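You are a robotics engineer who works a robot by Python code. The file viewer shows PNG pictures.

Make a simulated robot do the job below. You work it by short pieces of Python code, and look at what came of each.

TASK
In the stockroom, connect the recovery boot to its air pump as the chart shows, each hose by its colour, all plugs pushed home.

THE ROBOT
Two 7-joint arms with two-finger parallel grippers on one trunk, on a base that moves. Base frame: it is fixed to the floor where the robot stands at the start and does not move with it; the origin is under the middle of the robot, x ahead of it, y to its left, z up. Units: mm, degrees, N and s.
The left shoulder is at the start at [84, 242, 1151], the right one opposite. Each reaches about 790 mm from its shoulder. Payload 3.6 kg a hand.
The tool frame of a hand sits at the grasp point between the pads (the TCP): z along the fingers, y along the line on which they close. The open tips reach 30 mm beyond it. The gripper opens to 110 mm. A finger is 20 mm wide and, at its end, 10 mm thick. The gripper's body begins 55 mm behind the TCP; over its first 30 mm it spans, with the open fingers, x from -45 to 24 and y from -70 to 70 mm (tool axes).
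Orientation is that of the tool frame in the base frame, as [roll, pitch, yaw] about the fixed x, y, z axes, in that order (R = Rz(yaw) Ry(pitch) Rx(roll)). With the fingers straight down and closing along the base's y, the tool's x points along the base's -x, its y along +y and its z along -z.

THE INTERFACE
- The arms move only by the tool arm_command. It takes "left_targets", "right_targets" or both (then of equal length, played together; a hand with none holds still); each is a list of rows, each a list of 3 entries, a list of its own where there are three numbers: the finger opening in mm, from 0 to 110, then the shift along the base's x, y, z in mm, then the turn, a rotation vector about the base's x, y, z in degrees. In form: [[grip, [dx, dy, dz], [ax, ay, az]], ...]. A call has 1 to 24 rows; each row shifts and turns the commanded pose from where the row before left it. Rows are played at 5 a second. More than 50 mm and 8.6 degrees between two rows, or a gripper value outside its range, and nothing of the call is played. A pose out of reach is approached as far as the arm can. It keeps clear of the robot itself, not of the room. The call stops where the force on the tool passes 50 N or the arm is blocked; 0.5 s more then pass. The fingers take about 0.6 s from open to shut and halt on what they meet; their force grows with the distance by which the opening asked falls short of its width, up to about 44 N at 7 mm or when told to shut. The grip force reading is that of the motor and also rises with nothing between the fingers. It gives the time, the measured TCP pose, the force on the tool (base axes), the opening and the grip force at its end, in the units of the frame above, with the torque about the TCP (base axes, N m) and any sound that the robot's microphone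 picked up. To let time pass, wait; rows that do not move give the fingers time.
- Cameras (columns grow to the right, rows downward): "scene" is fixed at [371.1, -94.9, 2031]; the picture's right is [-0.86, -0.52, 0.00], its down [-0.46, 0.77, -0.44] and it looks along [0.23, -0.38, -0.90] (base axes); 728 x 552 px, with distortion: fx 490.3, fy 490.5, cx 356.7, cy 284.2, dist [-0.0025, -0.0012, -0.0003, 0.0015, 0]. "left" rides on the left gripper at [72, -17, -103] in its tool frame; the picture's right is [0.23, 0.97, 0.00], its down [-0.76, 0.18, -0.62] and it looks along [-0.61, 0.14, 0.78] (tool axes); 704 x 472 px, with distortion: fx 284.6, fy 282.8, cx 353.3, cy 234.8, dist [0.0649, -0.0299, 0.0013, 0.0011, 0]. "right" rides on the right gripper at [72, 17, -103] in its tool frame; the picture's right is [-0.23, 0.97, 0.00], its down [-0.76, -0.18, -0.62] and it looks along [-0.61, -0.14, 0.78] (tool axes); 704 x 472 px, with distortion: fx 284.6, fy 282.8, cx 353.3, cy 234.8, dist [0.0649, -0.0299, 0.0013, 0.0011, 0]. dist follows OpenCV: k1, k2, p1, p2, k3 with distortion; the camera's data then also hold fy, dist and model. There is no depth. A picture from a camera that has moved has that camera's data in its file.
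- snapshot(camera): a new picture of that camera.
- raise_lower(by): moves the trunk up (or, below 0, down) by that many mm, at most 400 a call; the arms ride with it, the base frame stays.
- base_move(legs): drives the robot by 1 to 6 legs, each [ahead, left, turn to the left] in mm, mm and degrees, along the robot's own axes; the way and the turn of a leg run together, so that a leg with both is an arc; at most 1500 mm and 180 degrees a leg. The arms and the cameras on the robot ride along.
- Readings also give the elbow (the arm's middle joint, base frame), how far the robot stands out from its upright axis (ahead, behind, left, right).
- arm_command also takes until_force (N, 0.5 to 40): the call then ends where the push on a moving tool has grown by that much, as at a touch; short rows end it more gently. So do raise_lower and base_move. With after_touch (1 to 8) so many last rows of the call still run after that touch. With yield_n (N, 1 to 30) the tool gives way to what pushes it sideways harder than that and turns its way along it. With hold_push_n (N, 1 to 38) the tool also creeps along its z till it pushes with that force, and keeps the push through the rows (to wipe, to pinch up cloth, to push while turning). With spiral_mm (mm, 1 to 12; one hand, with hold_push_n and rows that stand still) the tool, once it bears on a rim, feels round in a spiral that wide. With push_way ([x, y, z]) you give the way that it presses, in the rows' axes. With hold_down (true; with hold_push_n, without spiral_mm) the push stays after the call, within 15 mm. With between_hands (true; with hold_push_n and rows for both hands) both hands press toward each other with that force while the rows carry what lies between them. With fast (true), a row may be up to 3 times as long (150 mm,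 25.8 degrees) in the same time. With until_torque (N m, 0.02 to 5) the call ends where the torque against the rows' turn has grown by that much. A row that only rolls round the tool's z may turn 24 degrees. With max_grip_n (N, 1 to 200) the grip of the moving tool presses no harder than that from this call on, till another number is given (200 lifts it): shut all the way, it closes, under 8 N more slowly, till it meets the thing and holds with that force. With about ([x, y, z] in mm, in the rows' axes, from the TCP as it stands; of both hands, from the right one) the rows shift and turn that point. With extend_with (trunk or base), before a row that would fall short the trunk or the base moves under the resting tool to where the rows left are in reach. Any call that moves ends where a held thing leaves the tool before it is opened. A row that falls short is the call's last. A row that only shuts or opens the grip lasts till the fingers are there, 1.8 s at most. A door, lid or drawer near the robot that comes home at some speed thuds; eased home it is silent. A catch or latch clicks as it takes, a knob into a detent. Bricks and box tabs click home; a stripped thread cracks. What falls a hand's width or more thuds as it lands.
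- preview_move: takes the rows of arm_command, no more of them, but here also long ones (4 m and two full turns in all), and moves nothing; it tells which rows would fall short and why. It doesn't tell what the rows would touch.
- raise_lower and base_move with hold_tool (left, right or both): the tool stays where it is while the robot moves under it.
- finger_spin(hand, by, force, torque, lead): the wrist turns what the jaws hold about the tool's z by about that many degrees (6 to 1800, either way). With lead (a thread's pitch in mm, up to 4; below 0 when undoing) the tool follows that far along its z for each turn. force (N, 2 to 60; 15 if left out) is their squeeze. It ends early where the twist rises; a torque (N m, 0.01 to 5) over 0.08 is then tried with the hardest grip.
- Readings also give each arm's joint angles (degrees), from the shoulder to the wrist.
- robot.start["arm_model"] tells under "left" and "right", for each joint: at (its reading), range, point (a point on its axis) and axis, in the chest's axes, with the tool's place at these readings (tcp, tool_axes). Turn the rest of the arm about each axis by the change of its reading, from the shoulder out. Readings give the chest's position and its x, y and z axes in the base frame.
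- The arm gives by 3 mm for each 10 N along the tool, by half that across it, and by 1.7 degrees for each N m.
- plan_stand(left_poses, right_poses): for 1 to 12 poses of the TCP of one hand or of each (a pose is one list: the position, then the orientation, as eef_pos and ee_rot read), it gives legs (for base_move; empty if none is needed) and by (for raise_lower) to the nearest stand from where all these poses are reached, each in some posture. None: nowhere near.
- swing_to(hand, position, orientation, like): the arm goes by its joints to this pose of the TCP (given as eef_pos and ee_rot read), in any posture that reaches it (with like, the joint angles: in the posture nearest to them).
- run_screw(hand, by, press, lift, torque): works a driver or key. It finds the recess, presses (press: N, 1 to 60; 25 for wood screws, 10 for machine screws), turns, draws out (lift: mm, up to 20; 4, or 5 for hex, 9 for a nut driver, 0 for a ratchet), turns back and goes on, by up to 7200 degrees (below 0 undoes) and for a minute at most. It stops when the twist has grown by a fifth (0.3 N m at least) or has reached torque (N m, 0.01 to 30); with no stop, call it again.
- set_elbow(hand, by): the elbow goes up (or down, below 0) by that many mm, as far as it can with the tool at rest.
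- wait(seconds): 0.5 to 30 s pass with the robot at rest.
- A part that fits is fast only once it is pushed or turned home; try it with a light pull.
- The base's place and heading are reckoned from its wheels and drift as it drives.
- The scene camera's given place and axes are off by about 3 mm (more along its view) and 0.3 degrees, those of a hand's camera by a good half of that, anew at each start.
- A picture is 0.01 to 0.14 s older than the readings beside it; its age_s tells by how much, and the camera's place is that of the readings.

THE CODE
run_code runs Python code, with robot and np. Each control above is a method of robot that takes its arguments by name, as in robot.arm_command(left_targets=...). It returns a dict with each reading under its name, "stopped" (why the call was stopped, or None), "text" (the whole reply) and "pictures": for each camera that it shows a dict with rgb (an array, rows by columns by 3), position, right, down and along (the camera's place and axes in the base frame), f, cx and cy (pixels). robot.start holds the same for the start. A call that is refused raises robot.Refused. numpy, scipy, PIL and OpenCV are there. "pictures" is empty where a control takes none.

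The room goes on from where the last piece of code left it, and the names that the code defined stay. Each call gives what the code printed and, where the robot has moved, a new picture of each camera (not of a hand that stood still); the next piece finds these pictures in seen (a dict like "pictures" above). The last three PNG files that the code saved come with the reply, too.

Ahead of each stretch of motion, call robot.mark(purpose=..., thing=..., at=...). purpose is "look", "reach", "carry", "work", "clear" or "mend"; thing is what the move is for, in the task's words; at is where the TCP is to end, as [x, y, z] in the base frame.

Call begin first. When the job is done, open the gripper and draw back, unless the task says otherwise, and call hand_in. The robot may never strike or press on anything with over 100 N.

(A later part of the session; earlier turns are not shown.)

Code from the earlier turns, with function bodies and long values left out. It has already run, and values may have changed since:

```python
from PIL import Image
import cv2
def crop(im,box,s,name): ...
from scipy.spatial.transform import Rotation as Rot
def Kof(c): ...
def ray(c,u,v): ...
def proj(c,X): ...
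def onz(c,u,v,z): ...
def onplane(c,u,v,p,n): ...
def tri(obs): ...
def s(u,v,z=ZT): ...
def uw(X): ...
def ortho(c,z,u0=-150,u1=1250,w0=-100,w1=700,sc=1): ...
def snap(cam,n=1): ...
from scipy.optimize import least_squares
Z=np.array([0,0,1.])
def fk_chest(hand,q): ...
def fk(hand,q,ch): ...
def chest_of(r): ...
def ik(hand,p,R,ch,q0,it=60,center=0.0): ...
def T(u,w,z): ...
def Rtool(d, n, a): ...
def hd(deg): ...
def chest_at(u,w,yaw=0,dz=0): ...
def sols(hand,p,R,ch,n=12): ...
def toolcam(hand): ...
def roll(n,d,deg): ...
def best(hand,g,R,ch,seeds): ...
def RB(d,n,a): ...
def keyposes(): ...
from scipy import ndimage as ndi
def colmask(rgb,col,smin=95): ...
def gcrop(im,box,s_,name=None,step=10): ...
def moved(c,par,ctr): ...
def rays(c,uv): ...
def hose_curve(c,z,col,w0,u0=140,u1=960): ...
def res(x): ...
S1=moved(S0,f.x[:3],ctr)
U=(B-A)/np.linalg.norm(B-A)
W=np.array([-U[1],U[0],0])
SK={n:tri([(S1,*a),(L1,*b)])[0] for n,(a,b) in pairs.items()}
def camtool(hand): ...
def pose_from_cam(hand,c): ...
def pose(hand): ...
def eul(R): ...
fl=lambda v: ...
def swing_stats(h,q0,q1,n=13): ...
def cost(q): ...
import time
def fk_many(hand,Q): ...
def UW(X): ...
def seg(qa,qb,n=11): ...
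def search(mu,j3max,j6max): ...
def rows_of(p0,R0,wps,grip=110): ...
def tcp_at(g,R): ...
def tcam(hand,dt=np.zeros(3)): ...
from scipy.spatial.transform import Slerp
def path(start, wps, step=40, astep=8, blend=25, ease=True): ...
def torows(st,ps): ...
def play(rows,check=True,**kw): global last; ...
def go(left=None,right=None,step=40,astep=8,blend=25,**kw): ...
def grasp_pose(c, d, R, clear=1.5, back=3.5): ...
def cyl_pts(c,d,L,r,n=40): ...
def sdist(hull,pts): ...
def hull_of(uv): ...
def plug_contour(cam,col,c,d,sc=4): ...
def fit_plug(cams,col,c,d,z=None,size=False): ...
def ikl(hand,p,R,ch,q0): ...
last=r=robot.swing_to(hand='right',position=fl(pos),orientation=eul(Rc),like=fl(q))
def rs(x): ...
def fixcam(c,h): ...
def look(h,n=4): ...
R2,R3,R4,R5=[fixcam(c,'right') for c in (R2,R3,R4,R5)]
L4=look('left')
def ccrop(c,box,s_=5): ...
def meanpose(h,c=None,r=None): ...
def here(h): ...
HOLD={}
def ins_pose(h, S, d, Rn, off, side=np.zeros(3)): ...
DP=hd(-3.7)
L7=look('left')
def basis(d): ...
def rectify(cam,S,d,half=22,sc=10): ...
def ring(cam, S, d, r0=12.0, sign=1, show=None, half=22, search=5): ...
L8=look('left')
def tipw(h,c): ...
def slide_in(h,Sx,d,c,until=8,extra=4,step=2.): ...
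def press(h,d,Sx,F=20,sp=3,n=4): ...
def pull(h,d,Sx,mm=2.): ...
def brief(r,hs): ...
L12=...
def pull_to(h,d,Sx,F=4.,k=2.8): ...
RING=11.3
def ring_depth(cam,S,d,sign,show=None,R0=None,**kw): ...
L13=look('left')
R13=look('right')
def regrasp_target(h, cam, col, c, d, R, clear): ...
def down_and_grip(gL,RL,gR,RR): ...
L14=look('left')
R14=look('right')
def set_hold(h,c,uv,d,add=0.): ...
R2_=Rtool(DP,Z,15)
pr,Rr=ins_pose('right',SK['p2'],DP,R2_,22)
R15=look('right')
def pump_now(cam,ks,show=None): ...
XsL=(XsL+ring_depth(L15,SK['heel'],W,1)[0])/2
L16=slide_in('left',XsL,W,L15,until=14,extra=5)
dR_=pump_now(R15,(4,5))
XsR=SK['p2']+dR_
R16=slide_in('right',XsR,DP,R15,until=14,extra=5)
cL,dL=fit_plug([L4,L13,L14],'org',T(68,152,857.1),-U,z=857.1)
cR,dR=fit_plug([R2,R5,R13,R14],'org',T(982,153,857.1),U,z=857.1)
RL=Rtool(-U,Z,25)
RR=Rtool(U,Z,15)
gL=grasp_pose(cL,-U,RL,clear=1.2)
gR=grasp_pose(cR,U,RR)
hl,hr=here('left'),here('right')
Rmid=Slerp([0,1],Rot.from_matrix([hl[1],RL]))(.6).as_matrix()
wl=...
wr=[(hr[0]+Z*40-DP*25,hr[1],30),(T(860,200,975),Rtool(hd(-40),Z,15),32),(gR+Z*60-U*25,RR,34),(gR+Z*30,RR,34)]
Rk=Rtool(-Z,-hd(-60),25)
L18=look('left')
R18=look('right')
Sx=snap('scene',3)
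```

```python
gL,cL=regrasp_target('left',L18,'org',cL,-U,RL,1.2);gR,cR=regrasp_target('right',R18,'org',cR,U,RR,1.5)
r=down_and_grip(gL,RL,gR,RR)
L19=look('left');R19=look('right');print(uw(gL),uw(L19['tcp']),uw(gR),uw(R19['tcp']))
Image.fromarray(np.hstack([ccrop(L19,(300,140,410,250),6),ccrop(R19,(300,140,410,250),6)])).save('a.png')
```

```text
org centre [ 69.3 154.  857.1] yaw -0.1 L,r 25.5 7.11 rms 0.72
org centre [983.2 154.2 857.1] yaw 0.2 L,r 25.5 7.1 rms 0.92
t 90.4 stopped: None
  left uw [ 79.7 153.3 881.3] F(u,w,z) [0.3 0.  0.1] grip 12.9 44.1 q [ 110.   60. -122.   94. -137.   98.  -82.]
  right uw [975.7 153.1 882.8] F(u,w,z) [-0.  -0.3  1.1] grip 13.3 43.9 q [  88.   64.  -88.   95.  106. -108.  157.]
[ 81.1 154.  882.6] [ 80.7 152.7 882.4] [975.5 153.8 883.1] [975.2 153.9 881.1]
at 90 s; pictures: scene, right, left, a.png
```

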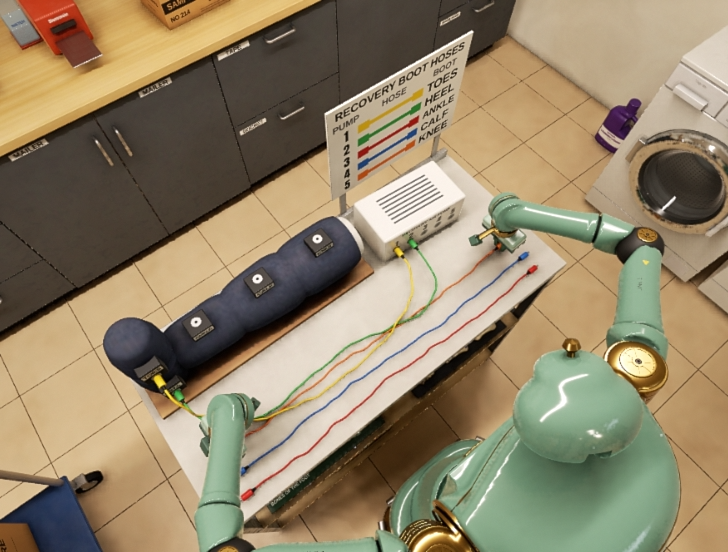

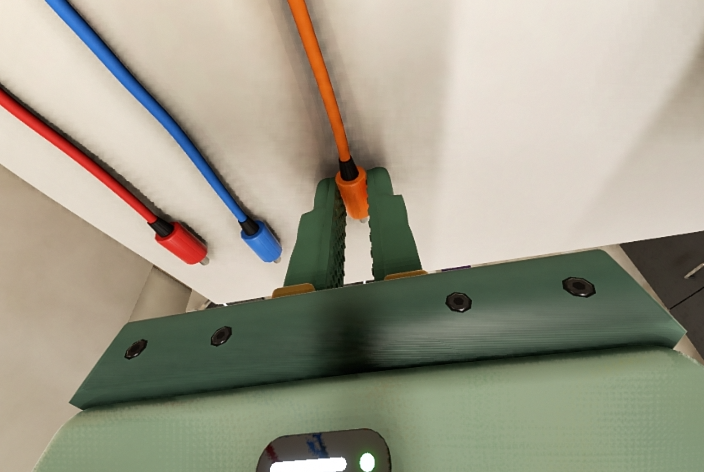

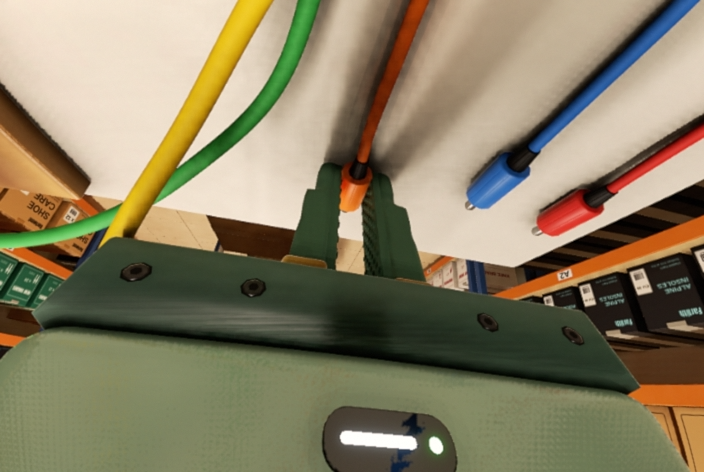

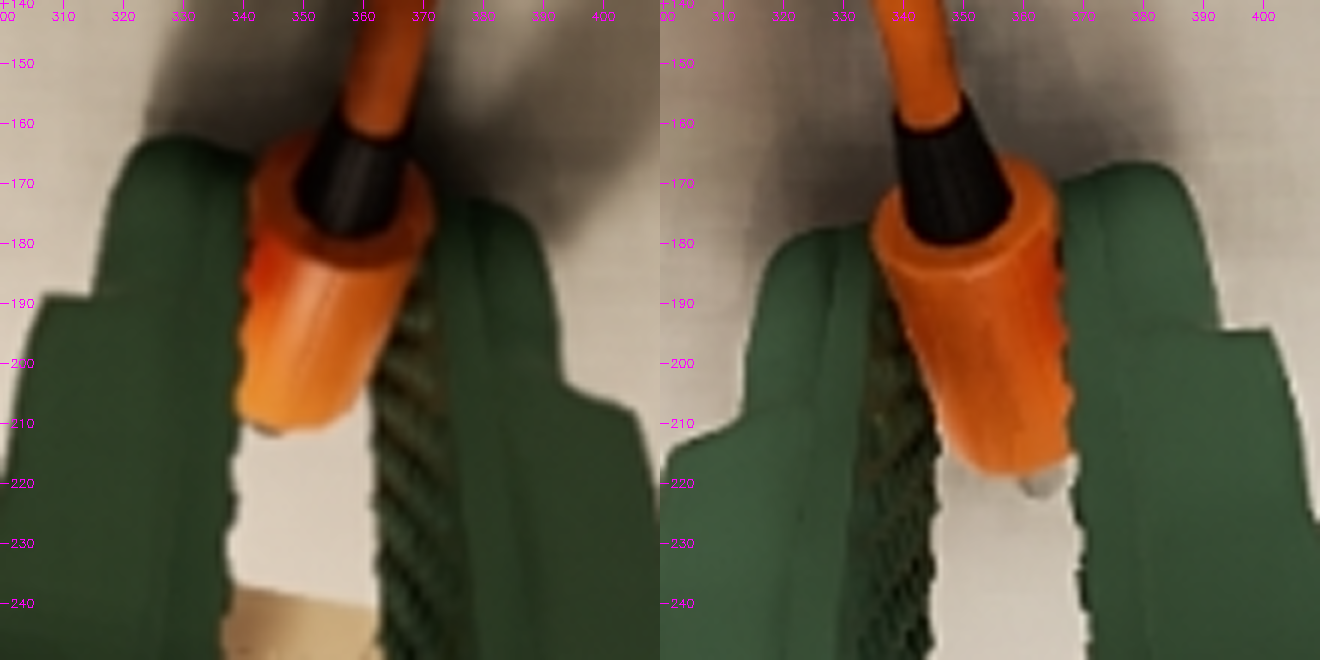

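```python
set_hold('left',L19,(356.4,172.9),-U,36.);a_=HOLD['left'][0].copy();set_hold('left',L19,(345.5,206.8),-U,2.9);HOLD['left']=((a_+HOLD['left'][0])/2,HOLD['left'][1])
set_hold('right',R19,(350.3,175),U,36.);a_=HOLD['right'][0].copy();set_hold('right',R19,(362,217),U,2.9);HOLD['right']=((a_+HOLD['right'][0])/2,HOLD['right'][1])
hl,hr=here('left'),here('right')
wl=[(hl[0]+Z*30-W*12+U*3,hl[1],0),(T(86,85,945),hl[1],0),(T(86,60,1040),hl[1],0)]
wr=[(hr[0]+Z*40-U*4,Rtool(hd(-82),Z,15),0),(T(958,115,1040),Rtool(hd(-55),Z,15),0)]
robot.mark(purpose='carry',thing='orange hose, out from under the others',at=fl(wl[-1][0]))
r=go(left=wl,right=wr,step=22,astep=6)
Sx=snap('scene',3);gcrop(Sx['rgb'],(90,200,600,520),3,'b.png',20)
```

```text
left [-22.6  -0.2  37.8] [-91.  -0.  42.]
left [-21.2   0.4  37.2] [-91.  -0.  42.]
right [-24.1   0.1  31.9] [-97.   0.  25.]
right [-23.1  -0.6  31.7] [-97.   0.  25.]
t 92.8 stopped: None
  left uw [  87.6   59.9 1039.3] F(u,w,z) [ 0.6 -0.1 -1.6] grip 12.9 43.8 q [ 144.   76. -127.  118. -148.  134. -103.]
  right uw [ 958.3  114.4 1041.8] F(u,w,z) [ 0.2 -0.5  0.3] grip 13.3 44.0 q [ 104.   74.  -80.  113.  126. -128.  137.]
at 93 s; pictures: scene, right, left, b.png
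```

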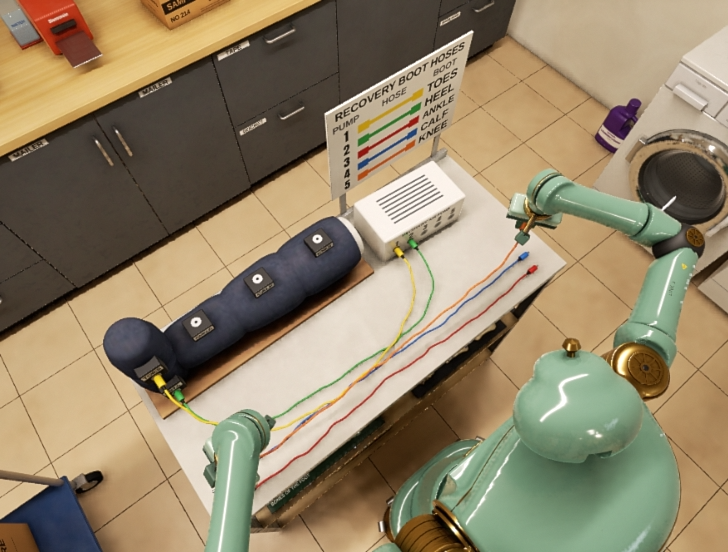

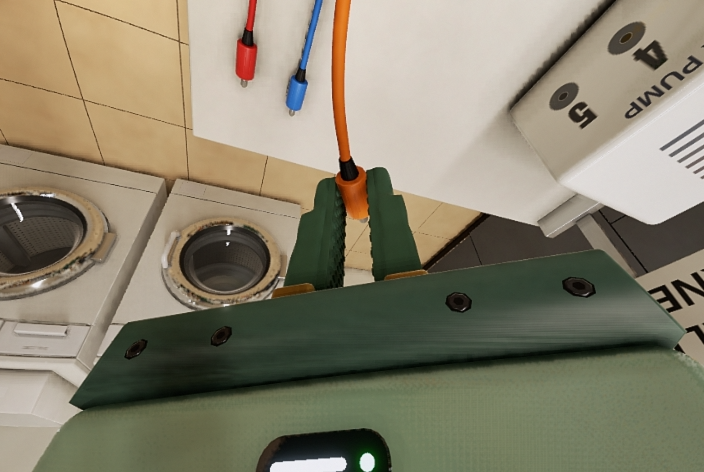

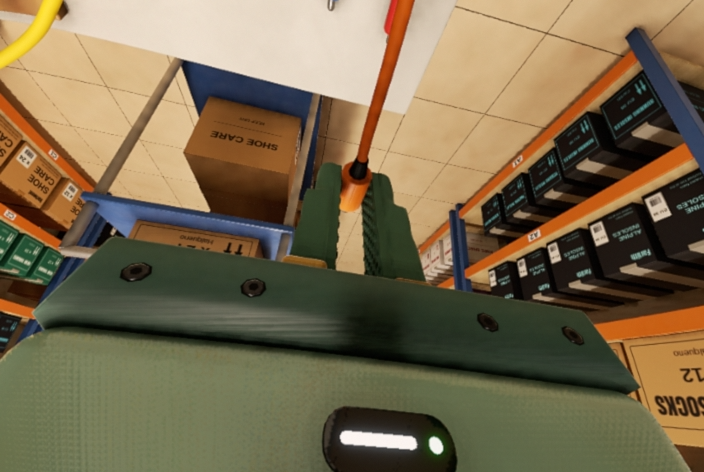

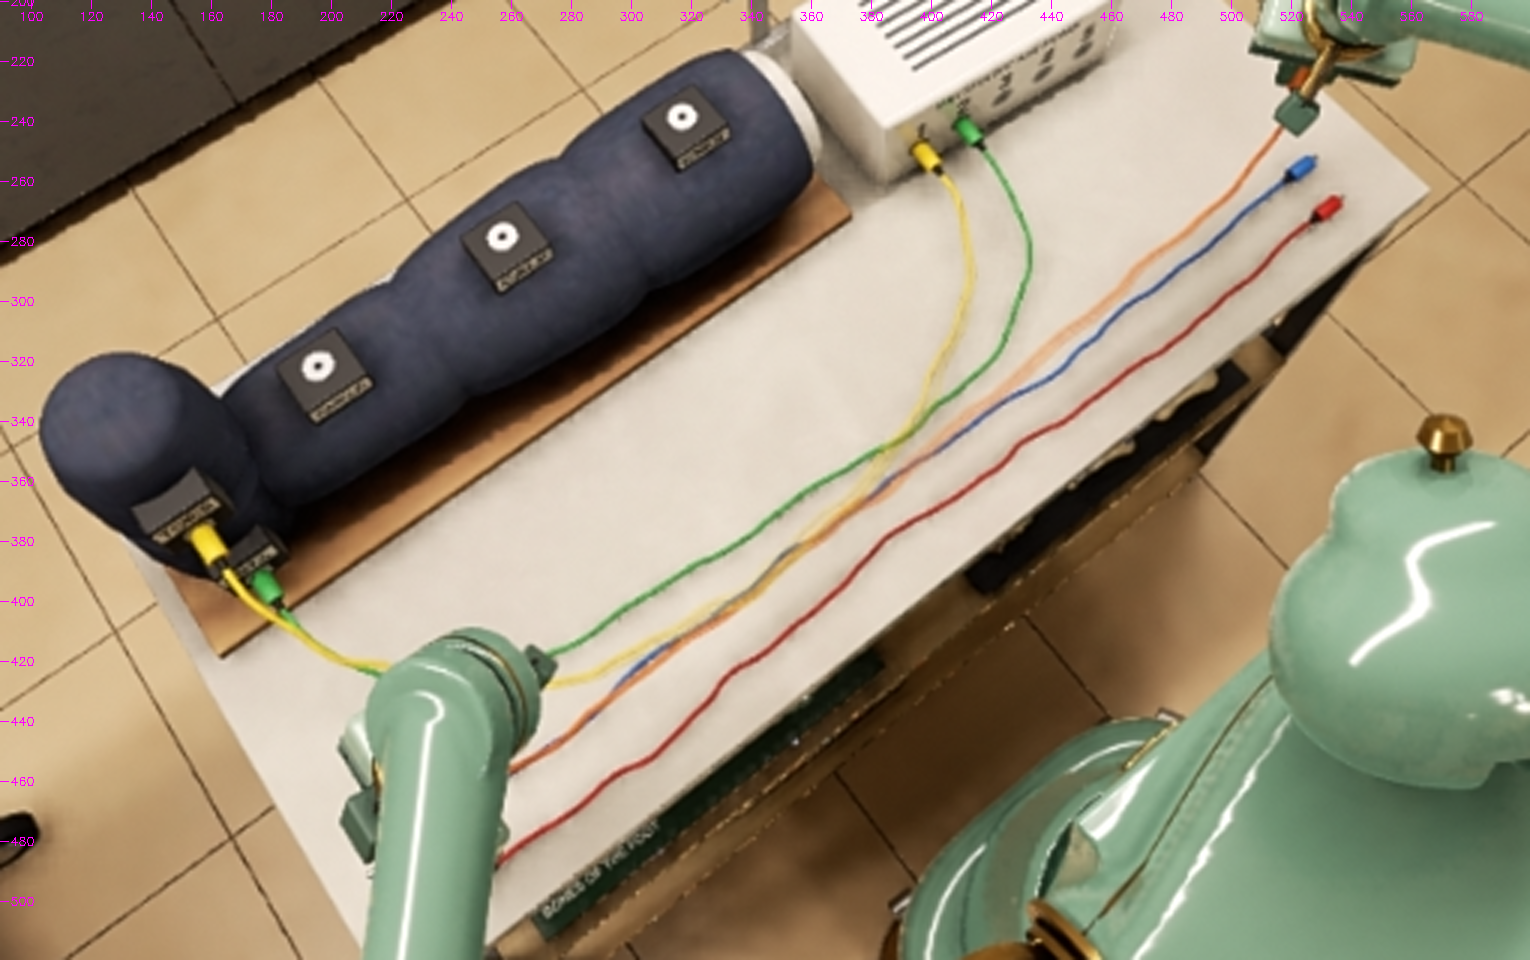

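```python
time.sleep(1.5)
Sx=snap('scene',1);gcrop(Sx['rgb'],(230,290,460,490),6,'b.png',20)
```

```text
at 95 s; pictures: b.png
```

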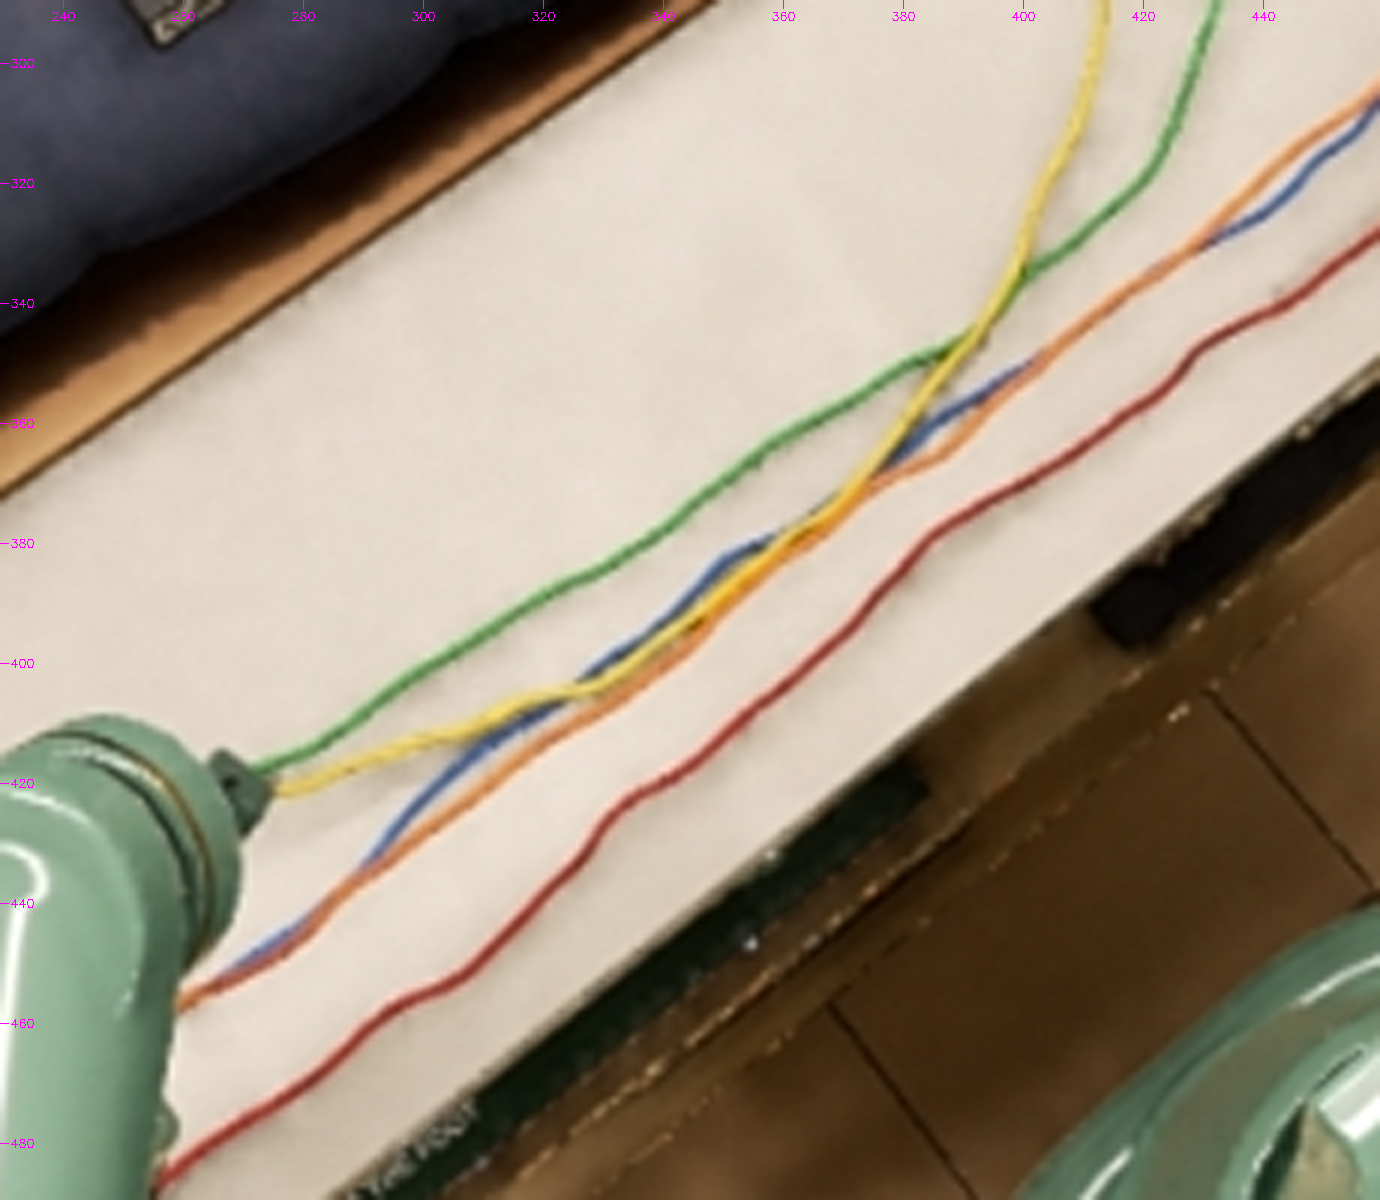

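```python
for nm,obs in (('ankle',[(L7,523.5,41.5),(L8,513.5,97),(L12,617,123.5)]),('calf',[(L7,656,110),(L8,649,153)])):
    o=[]
    for c,u_,v_ in obs:
        X,Xs_,r_=ring_depth(c,onz(c,u_,v_,1015 if nm=='ankle' else 1025),-Z,1);o.append(Xs_);print(nm,uw(Xs_),round(r_,2))
    SK[nm]=np.mean(o,0)
sp_={'ankle':(195.8,321.8),'calf':(257.3,278.8),'knee':(317.3,238.6)}
wl_=SK['ankle']
for nm in sp_: print(nm,uw(onplane(S1,*sp_[nm],wl_,W)))
dS=SK['ankle']-onplane(S1,*sp_['ankle'],wl_,W);SK['knee']=onplane(S1,*sp_['knee'],wl_,W)+dS;print(uw(SK['knee']))
hl,hr=here('left'),here('right')
Rk=Rtool(-Z,-hd(-55),25);slk=Slerp([0,1],Rot.from_matrix([hl[1],Rk]));mk=lambda t:slk(t).as_matrix()
pk,Rk_=ins_pose('left',SK['knee'],-Z,Rk,45)
wl=[(T(88,45,1100),mk(.12),0),(T(130,50,1150),mk(.35),0)];wr=[(T(955,95,1085),Rtool(hd(-45),Z,15),0)]
print(robot.preview_move(left_targets=rows_of(hl[0],hl[1],[w[:2] for w in wl]+[(T(380,230,1150),mk(.75)),(pk,Rk_),(pk-Z*58,Rk_)],0))['text'])
print(robot.preview_move(right_targets=rows_of(hr[0],hr[1],[w[:2] for w in wr]+[ins_pose('right',SK['p5'],DP,R2_,22),ins_pose('right',SK['p5'],DP,R2_,-12)],0))['text'])
robot.mark(purpose='carry',thing='orange hose to KNEE and pump socket 5',at=fl(pk))
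r=go(left=wl,right=wr,step=24,astep=7)
time.sleep(1);Sx=snap('scene',1);gcrop(Sx['rgb'],(190,250,500,500),4,'b.png',20)
```

```text
ankle [ 199.5  384.8 1020.9] 11.71
ankle [ 199.4  386.1 1021.1] 11.73
ankle [ 199.   385.7 1022.3] 11.69
calf [ 359.4  383.5 1034.8] 12.05
calf [ 361.6  386.1 1033.9] 11.98
ankle [ 206.   385.5 1011.6]
calf [ 371.5  385.5 1023.9]
knee [ 542.1  385.5 1029.6]
[ 535.3  385.5 1039.4]
every row is in reach
every row is in reach
t 97.3 stopped: None
  left uw [ 127.8   50.4 1149.1] F(u,w,z) [ 0.4  0.1 -0.4] grip 12.9 43.6 q [ 150.   80. -109.  110. -122.  135.  -97.]
  right uw [ 955.5   94.8 1083.4] F(u,w,z) [0.1 0.8 0.5] grip 13.3 43.5 q [ 110.   76.  -78.  115.  136. -135.  132.]
at 98 s; pictures: scene, right, left, b.png
```

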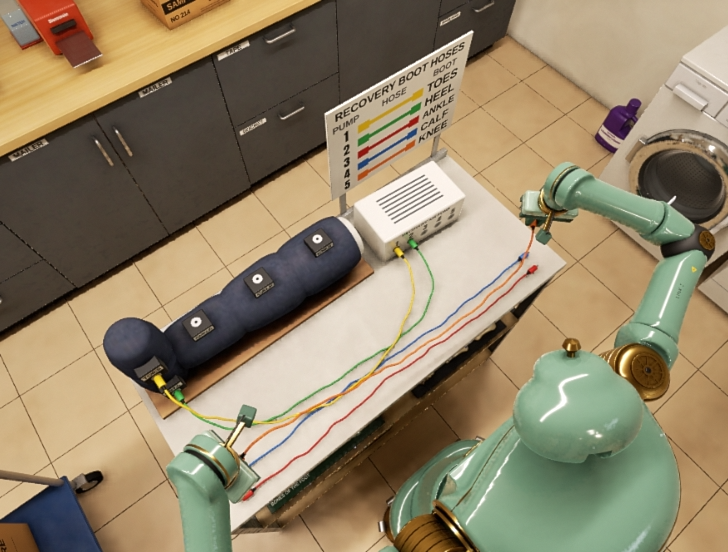

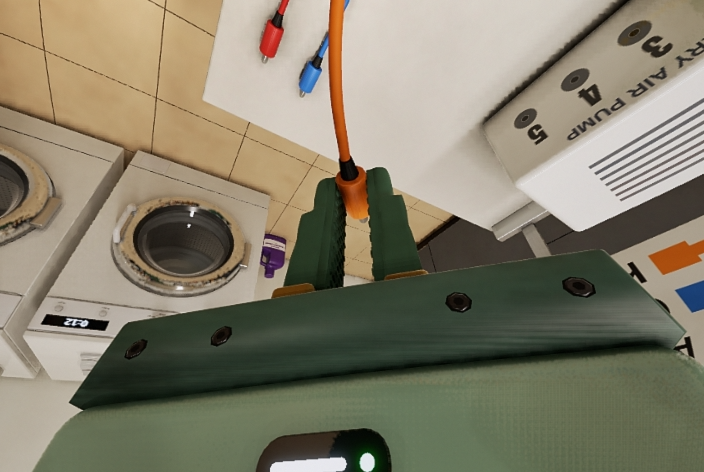

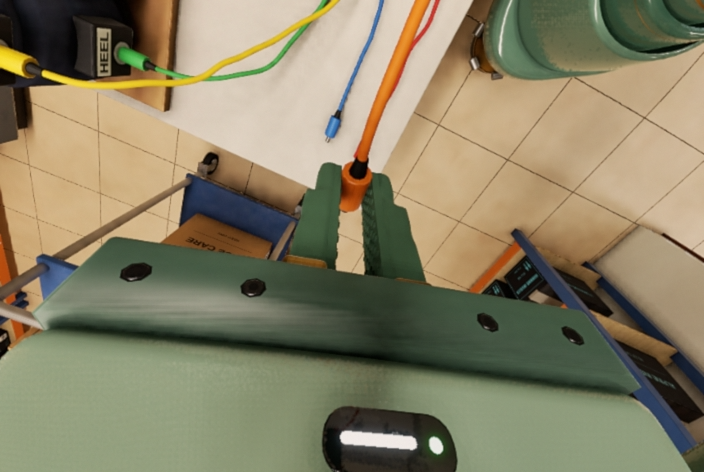

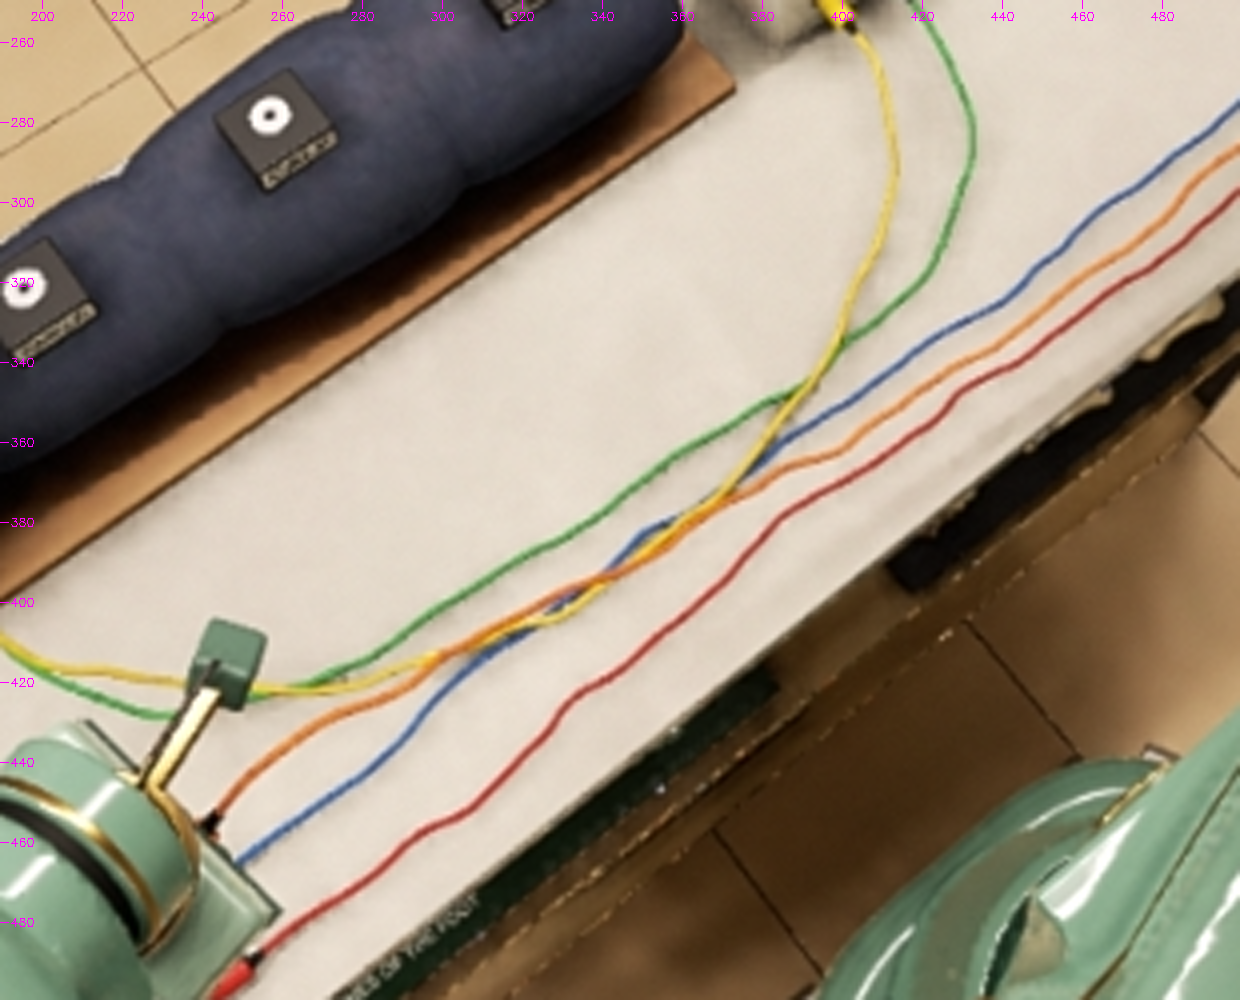

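```python
print('ankle tri',*[(uw(X),e) for X,e in [tri([(c,*proj(c,ring(c,onz(c,u_,v_,1015),-Z,11.3,1)[0])[0]) for c,u_,v_ in [(L7,523.5,41.5),(L8,513.5,97),(L12,617,123.5)]])]])
SK['knee']=T(539,386,1034)
pk,Rk_=ins_pose('left',SK['knee'],-Z,Rk,42);pr,Rr=ins_pose('right',SK['p5'],DP,R2_,22)
r=go(left=[(T(370,240,1160),mk(.75),0),(pk+Z*25-hd(-55)*25,Rk_,0),(pk,Rk_,0)],right=[(T(935,190,1040),Rtool(hd(-20),Z,15),0),(pr-DP*12+Z*25,Rr,0),(pr,Rr,0)],step=26,astep=6)
L20=look('left');R20=look('right')
Sx=snap('scene',1);gcrop(Sx['rgb'],(190,160,580,500),3,'b.png',20)
```

```text
ankle tri (array([ 199.9,  386.2, 1020.7]), [0.9, 0.2, 0.8])
t 103.8 stopped: None
  left uw [ 518.7  370.6 1113.3] F(u,w,z) [-0.2 -0.4 -0.1] grip 12.9 43.6 q [ 99.  22. -78.  63. -86.  43. -34.]
  right uw [918.3 245.1 917.5] F(u,w,z) [-0.4  0.1 -0.2] grip 13.3 44.1 q [ 80.  54. -68.  84. 100. -98.  61.]
at 104 s; pictures: scene, right, left, b.png
```

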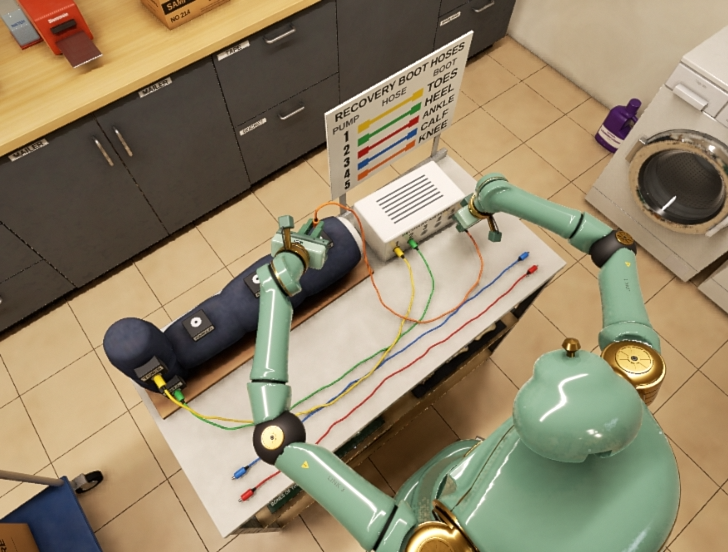

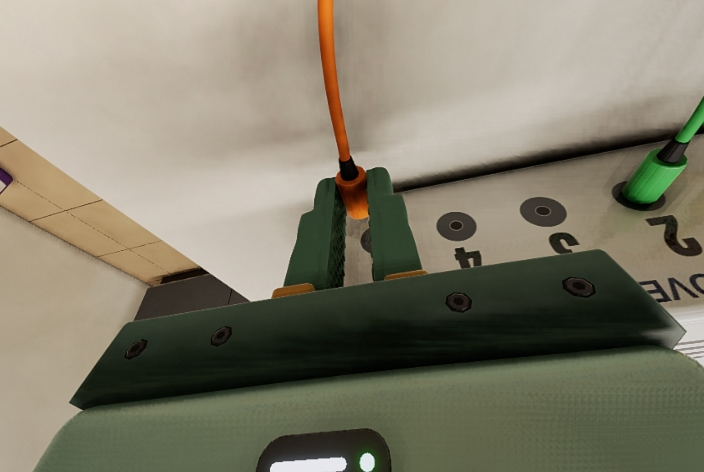

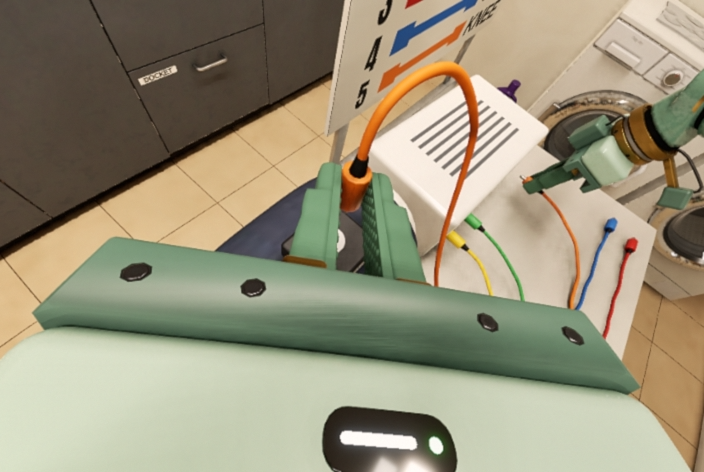

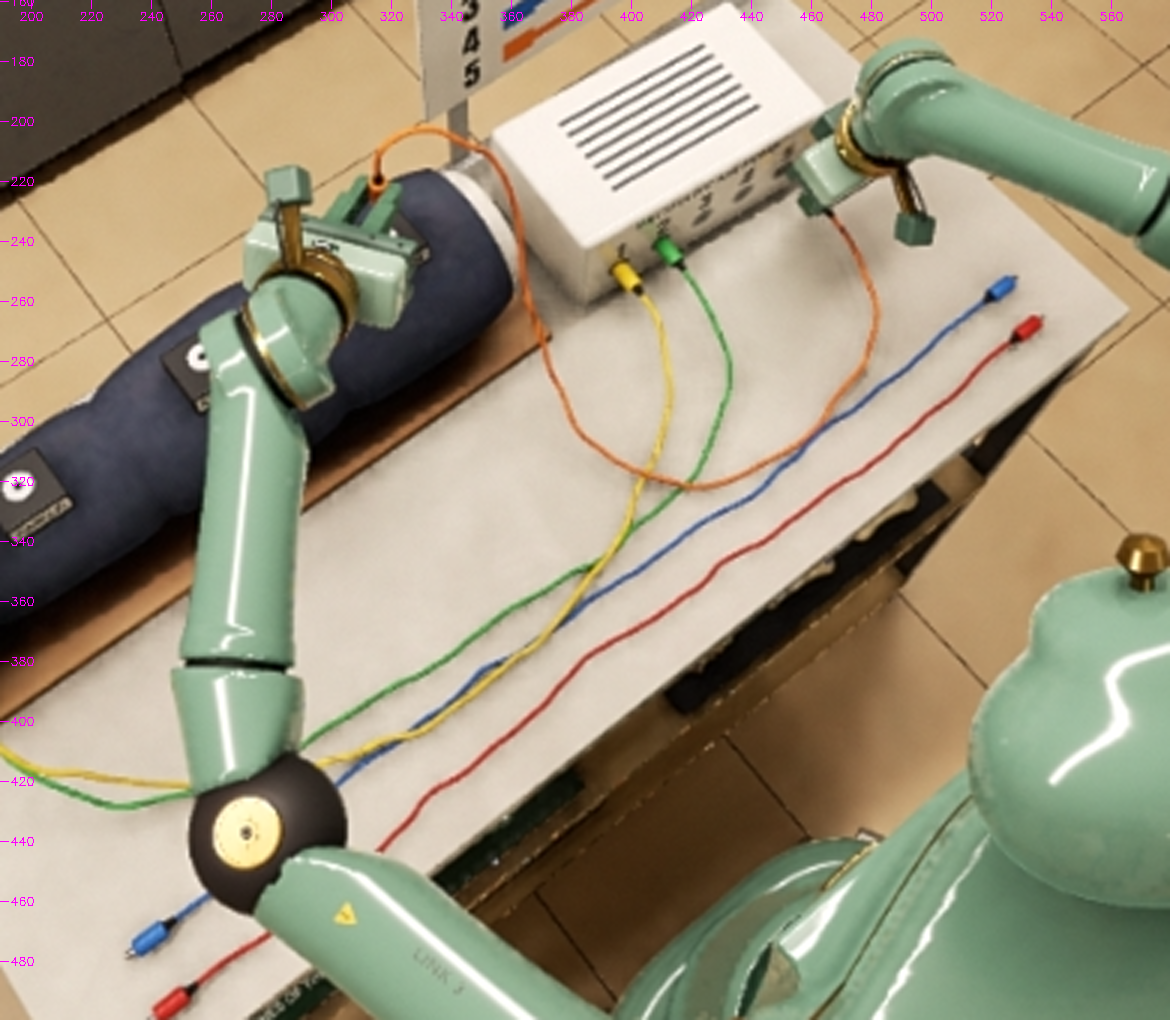

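```python
im=rectify(L20,T(535,385.5,1039.4),-Z,45,8)
Image.fromarray(np.hstack([im,ccrop(L20,(270,190,390,280),8)])).save('a.png')
print(uw(tipw('left',L20)),uw(L20['position']))
ims=[rectify(c,SK['ankle'],-Z,40,8) for c in (L7,L8)]+[rectify(L8,SK['calf'],-Z,40,8)]
Image.fromarray(np.hstack(ims)).save('b.png')
dR_=pump_now(R20,(3,4));print(uw(tipw('right',R20)),uw(SK['p5']+dR_))
```

```text
[ 538.7  385.1 1077.4] [ 456.4  347.6 1220.4]
 p 3 plane [ -5.4   0.4 852.7] by size [ -5.4   0.3 852.8] 11.3
 p 4 plane [ -5.4   0.3 852.5] by size [ -5.3  -0.2 852.9] 11.34
[920.8 275.8 892.1] [917.1 297.6 891.3]
at 104 s; pictures: a.png, b.png
```

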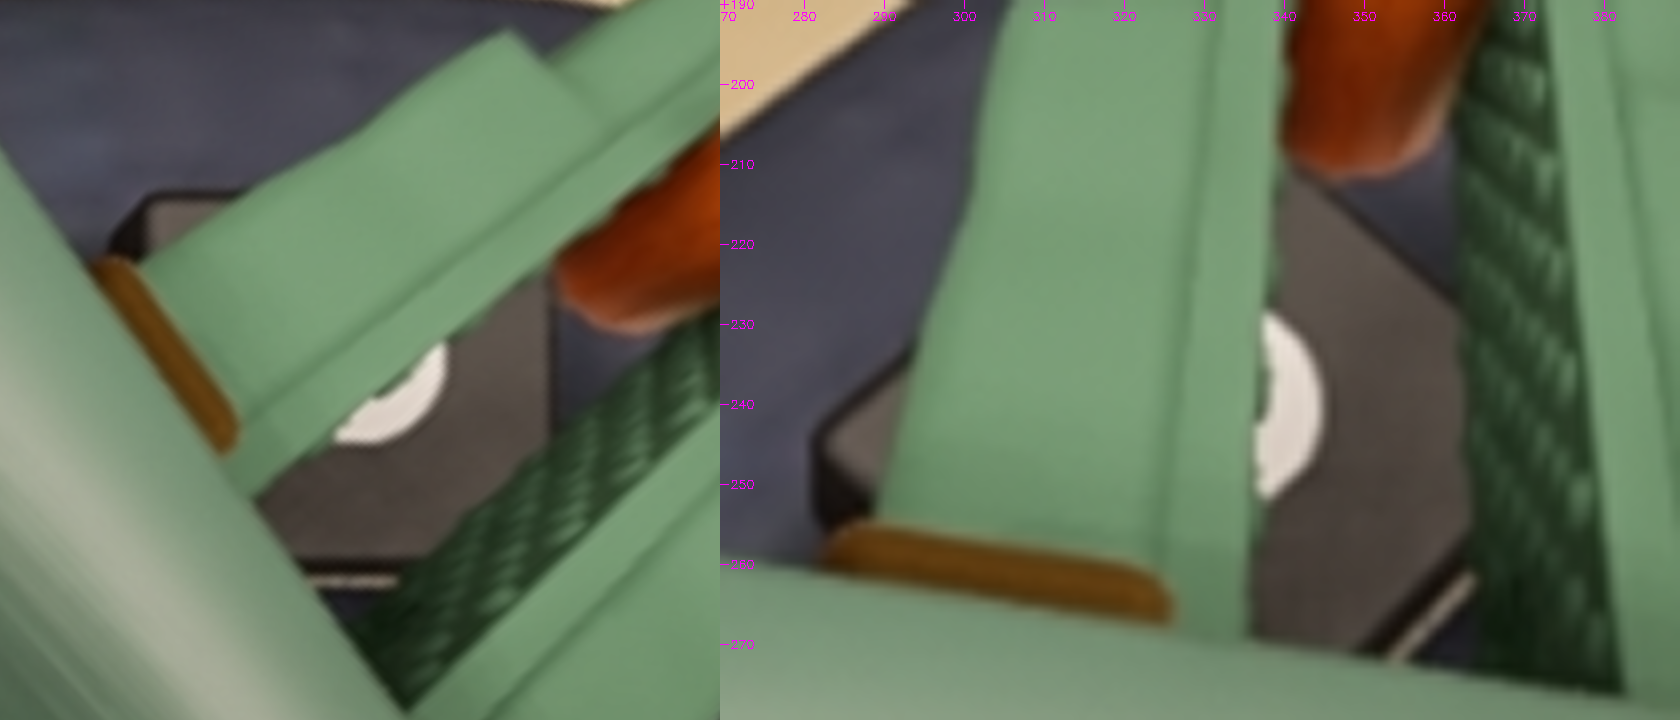

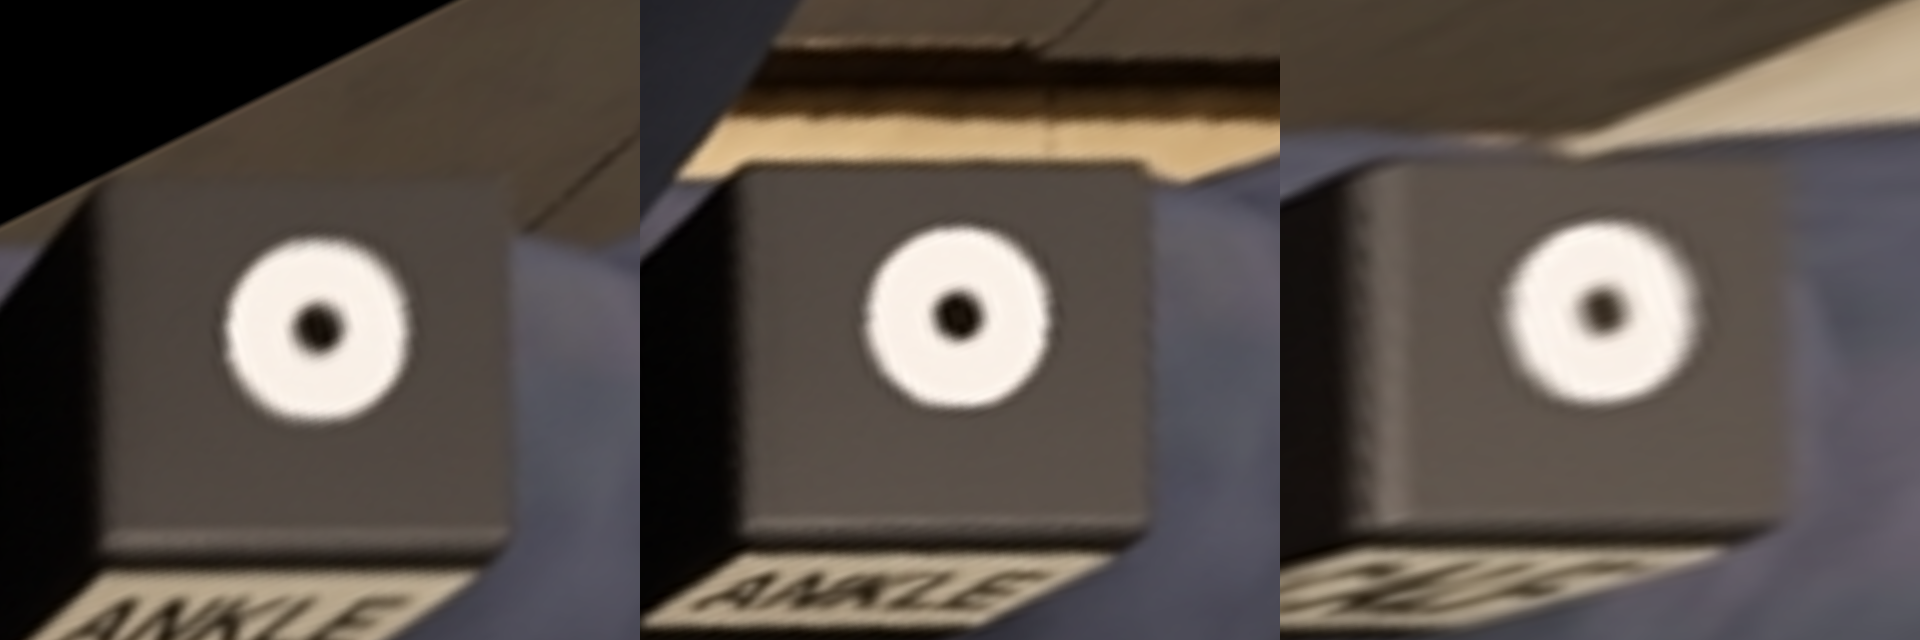

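```python
def approach_rows(h,Sx,d,c,gap=12,step=10):
    e=Sx-d*gap-tipw(h,c);n=max(1,int(np.ceil(np.linalg.norm(e)/step)));return [[0,fl(e/n),[0,0,0]]]*n
SK['knee']=T(534.5,386.2,1039.4)
r=play({'left':approach_rows('left',SK['knee'],-Z,L20,13),'right':approach_rows('right',SK['p5']+dR_,DP,R20,10,5)})
L21=look('left');R21=look('right')
def ring_arc(cam,S,d,sign,R0=None,show=None,half=22):
    # ring partly hidden: use only edge points between ring and ground, not fingers or plug
    sc=10;im=rectify(cam,S,d,half,sc);f=ndi.gaussian_filter(im.astype(float),(2,2,0));g=f.mean(2);a,b=basis(d)
    bad=((f[...,1]>f[...,0]*1.12)&(f[...,1]>f[...,2]*1.12))|((f.max(2)-f.min(2))>.5*f.max(2));bad=ndi.binary_dilation(bad,iterations=5).astype(float)
    samp=lambda I,p:ndi.map_coordinates(I,[half*sc-.5-p[...,1]*sc,half*sc-.5+p[...,0]*sc],order=1,mode='nearest')
    th=np.linspace(0,2*np.pi,120,endpoint=False);cs=np.stack([np.cos(th),np.sin(th)],1);c=np.zeros(2)
    for wd in (4,2):
        rr=np.arange(RING-wd,RING+wd,.1);Q=c+cs[:,None]*rr[None,:,None];dg=-sign*np.gradient(samp(g,Q),axis=1);k=dg.argmax(1);st=dg.max(1)
        E=c+cs*rr[k][:,None];ok=(samp(bad,E-cs)+samp(bad,E)+samp(bad,E+cs)<.1)&(k>0)&(k<len(rr)-1);ok&=st>.45*np.percentile(st[ok],75);E=E[ok]
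        c=least_squares(lambda x:np.linalg.norm(E-x,axis=1)-RING,c,loss='cauchy',f_scale=.3).x
    fr=least_squares(lambda x:np.linalg.norm(E-x[:2],axis=1)-x[2],np.r_[c,RING],loss='cauchy',f_scale=.2).x
    if show is not None:
        im=im.copy();cc=(int(half*sc+c[0]*sc),int(half*sc-c[1]*sc));cv2.circle(im,cc,int(RING*sc),(255,0,255),1);cv2.drawMarker(im,cc,(255,0,255),0,14)
        for e in E: cv2.circle(im,(int(half*sc+e[0]*sc),int(half*sc-e[1]*sc)),1,(255,255,0),-1)
        show.append(im)
    X=S+c[0]*a+c[1]*b;print('  arc: n',len(E),'centre',uw(X),'free fit',uw(S+fr[0]*a+fr[1]*b),'r',round(fr[2],2));return X
sh=[];ring_arc(L20,SK['knee'],-Z,1,show=sh);XsL=ring_arc(L21,SK['knee'],-Z,1,show=sh);print('tip',uw(tipw('left',L21)))
dR_=pump_now(R21,(3,4));XsR=SK['p5']+dR_;ring_arc(R21,XsR,DP,-1,show=sh);print('tip',uw(tipw('right',R21)),uw(XsR))
Image.fromarray(np.vstack([np.hstack(sh),np.hstack([ccrop(L19,(300,150,410,260),4),ccrop(L21,(300,150,410,260),4),ccrop(R21,(300,150,410,260),4)])])).save('a.png')
```

```text
t 104.8 stopped: None
  left uw [ 514.7  372.9 1087.1] F(u,w,z) [-0.7 -0.6 -0.4] grip 12.9 43.8 q [ 96.  22. -78.  63. -85.  41. -36.]
  right uw [914.3 257.2 917.1] F(u,w,z) [0.1 0.4 0.2] grip 13.3 43.7 q [ 80.  52. -68.  81. 100. -98.  60.]
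  arc: n 36 centre [ 534.5  386.3 1039.4] free fit [ 534.8  386.  1039.4] r 10.92
  arc: n 44 centre [ 535.4  386.5 1039.4] free fit [ 535.5  386.1 1039.4] r 10.99
tip [ 536.1  386.6 1052.1]
 p 3 plane [ -4.8   0.3 852.4] by size [ -4.9   0.4 852.3] 11.29
 p 4 plane [ -4.8   0.3 852.1] by size [ -4.7  -0.3 852.6] 11.35
  arc: n 25 centre [917.9 297.5 890.5] free fit [918.  297.5 890.6] r 11.25
tip [916.7 287.4 890.8] [917.7 297.6 890.9]
at 105 s; pictures: scene, right, left, a.png
```

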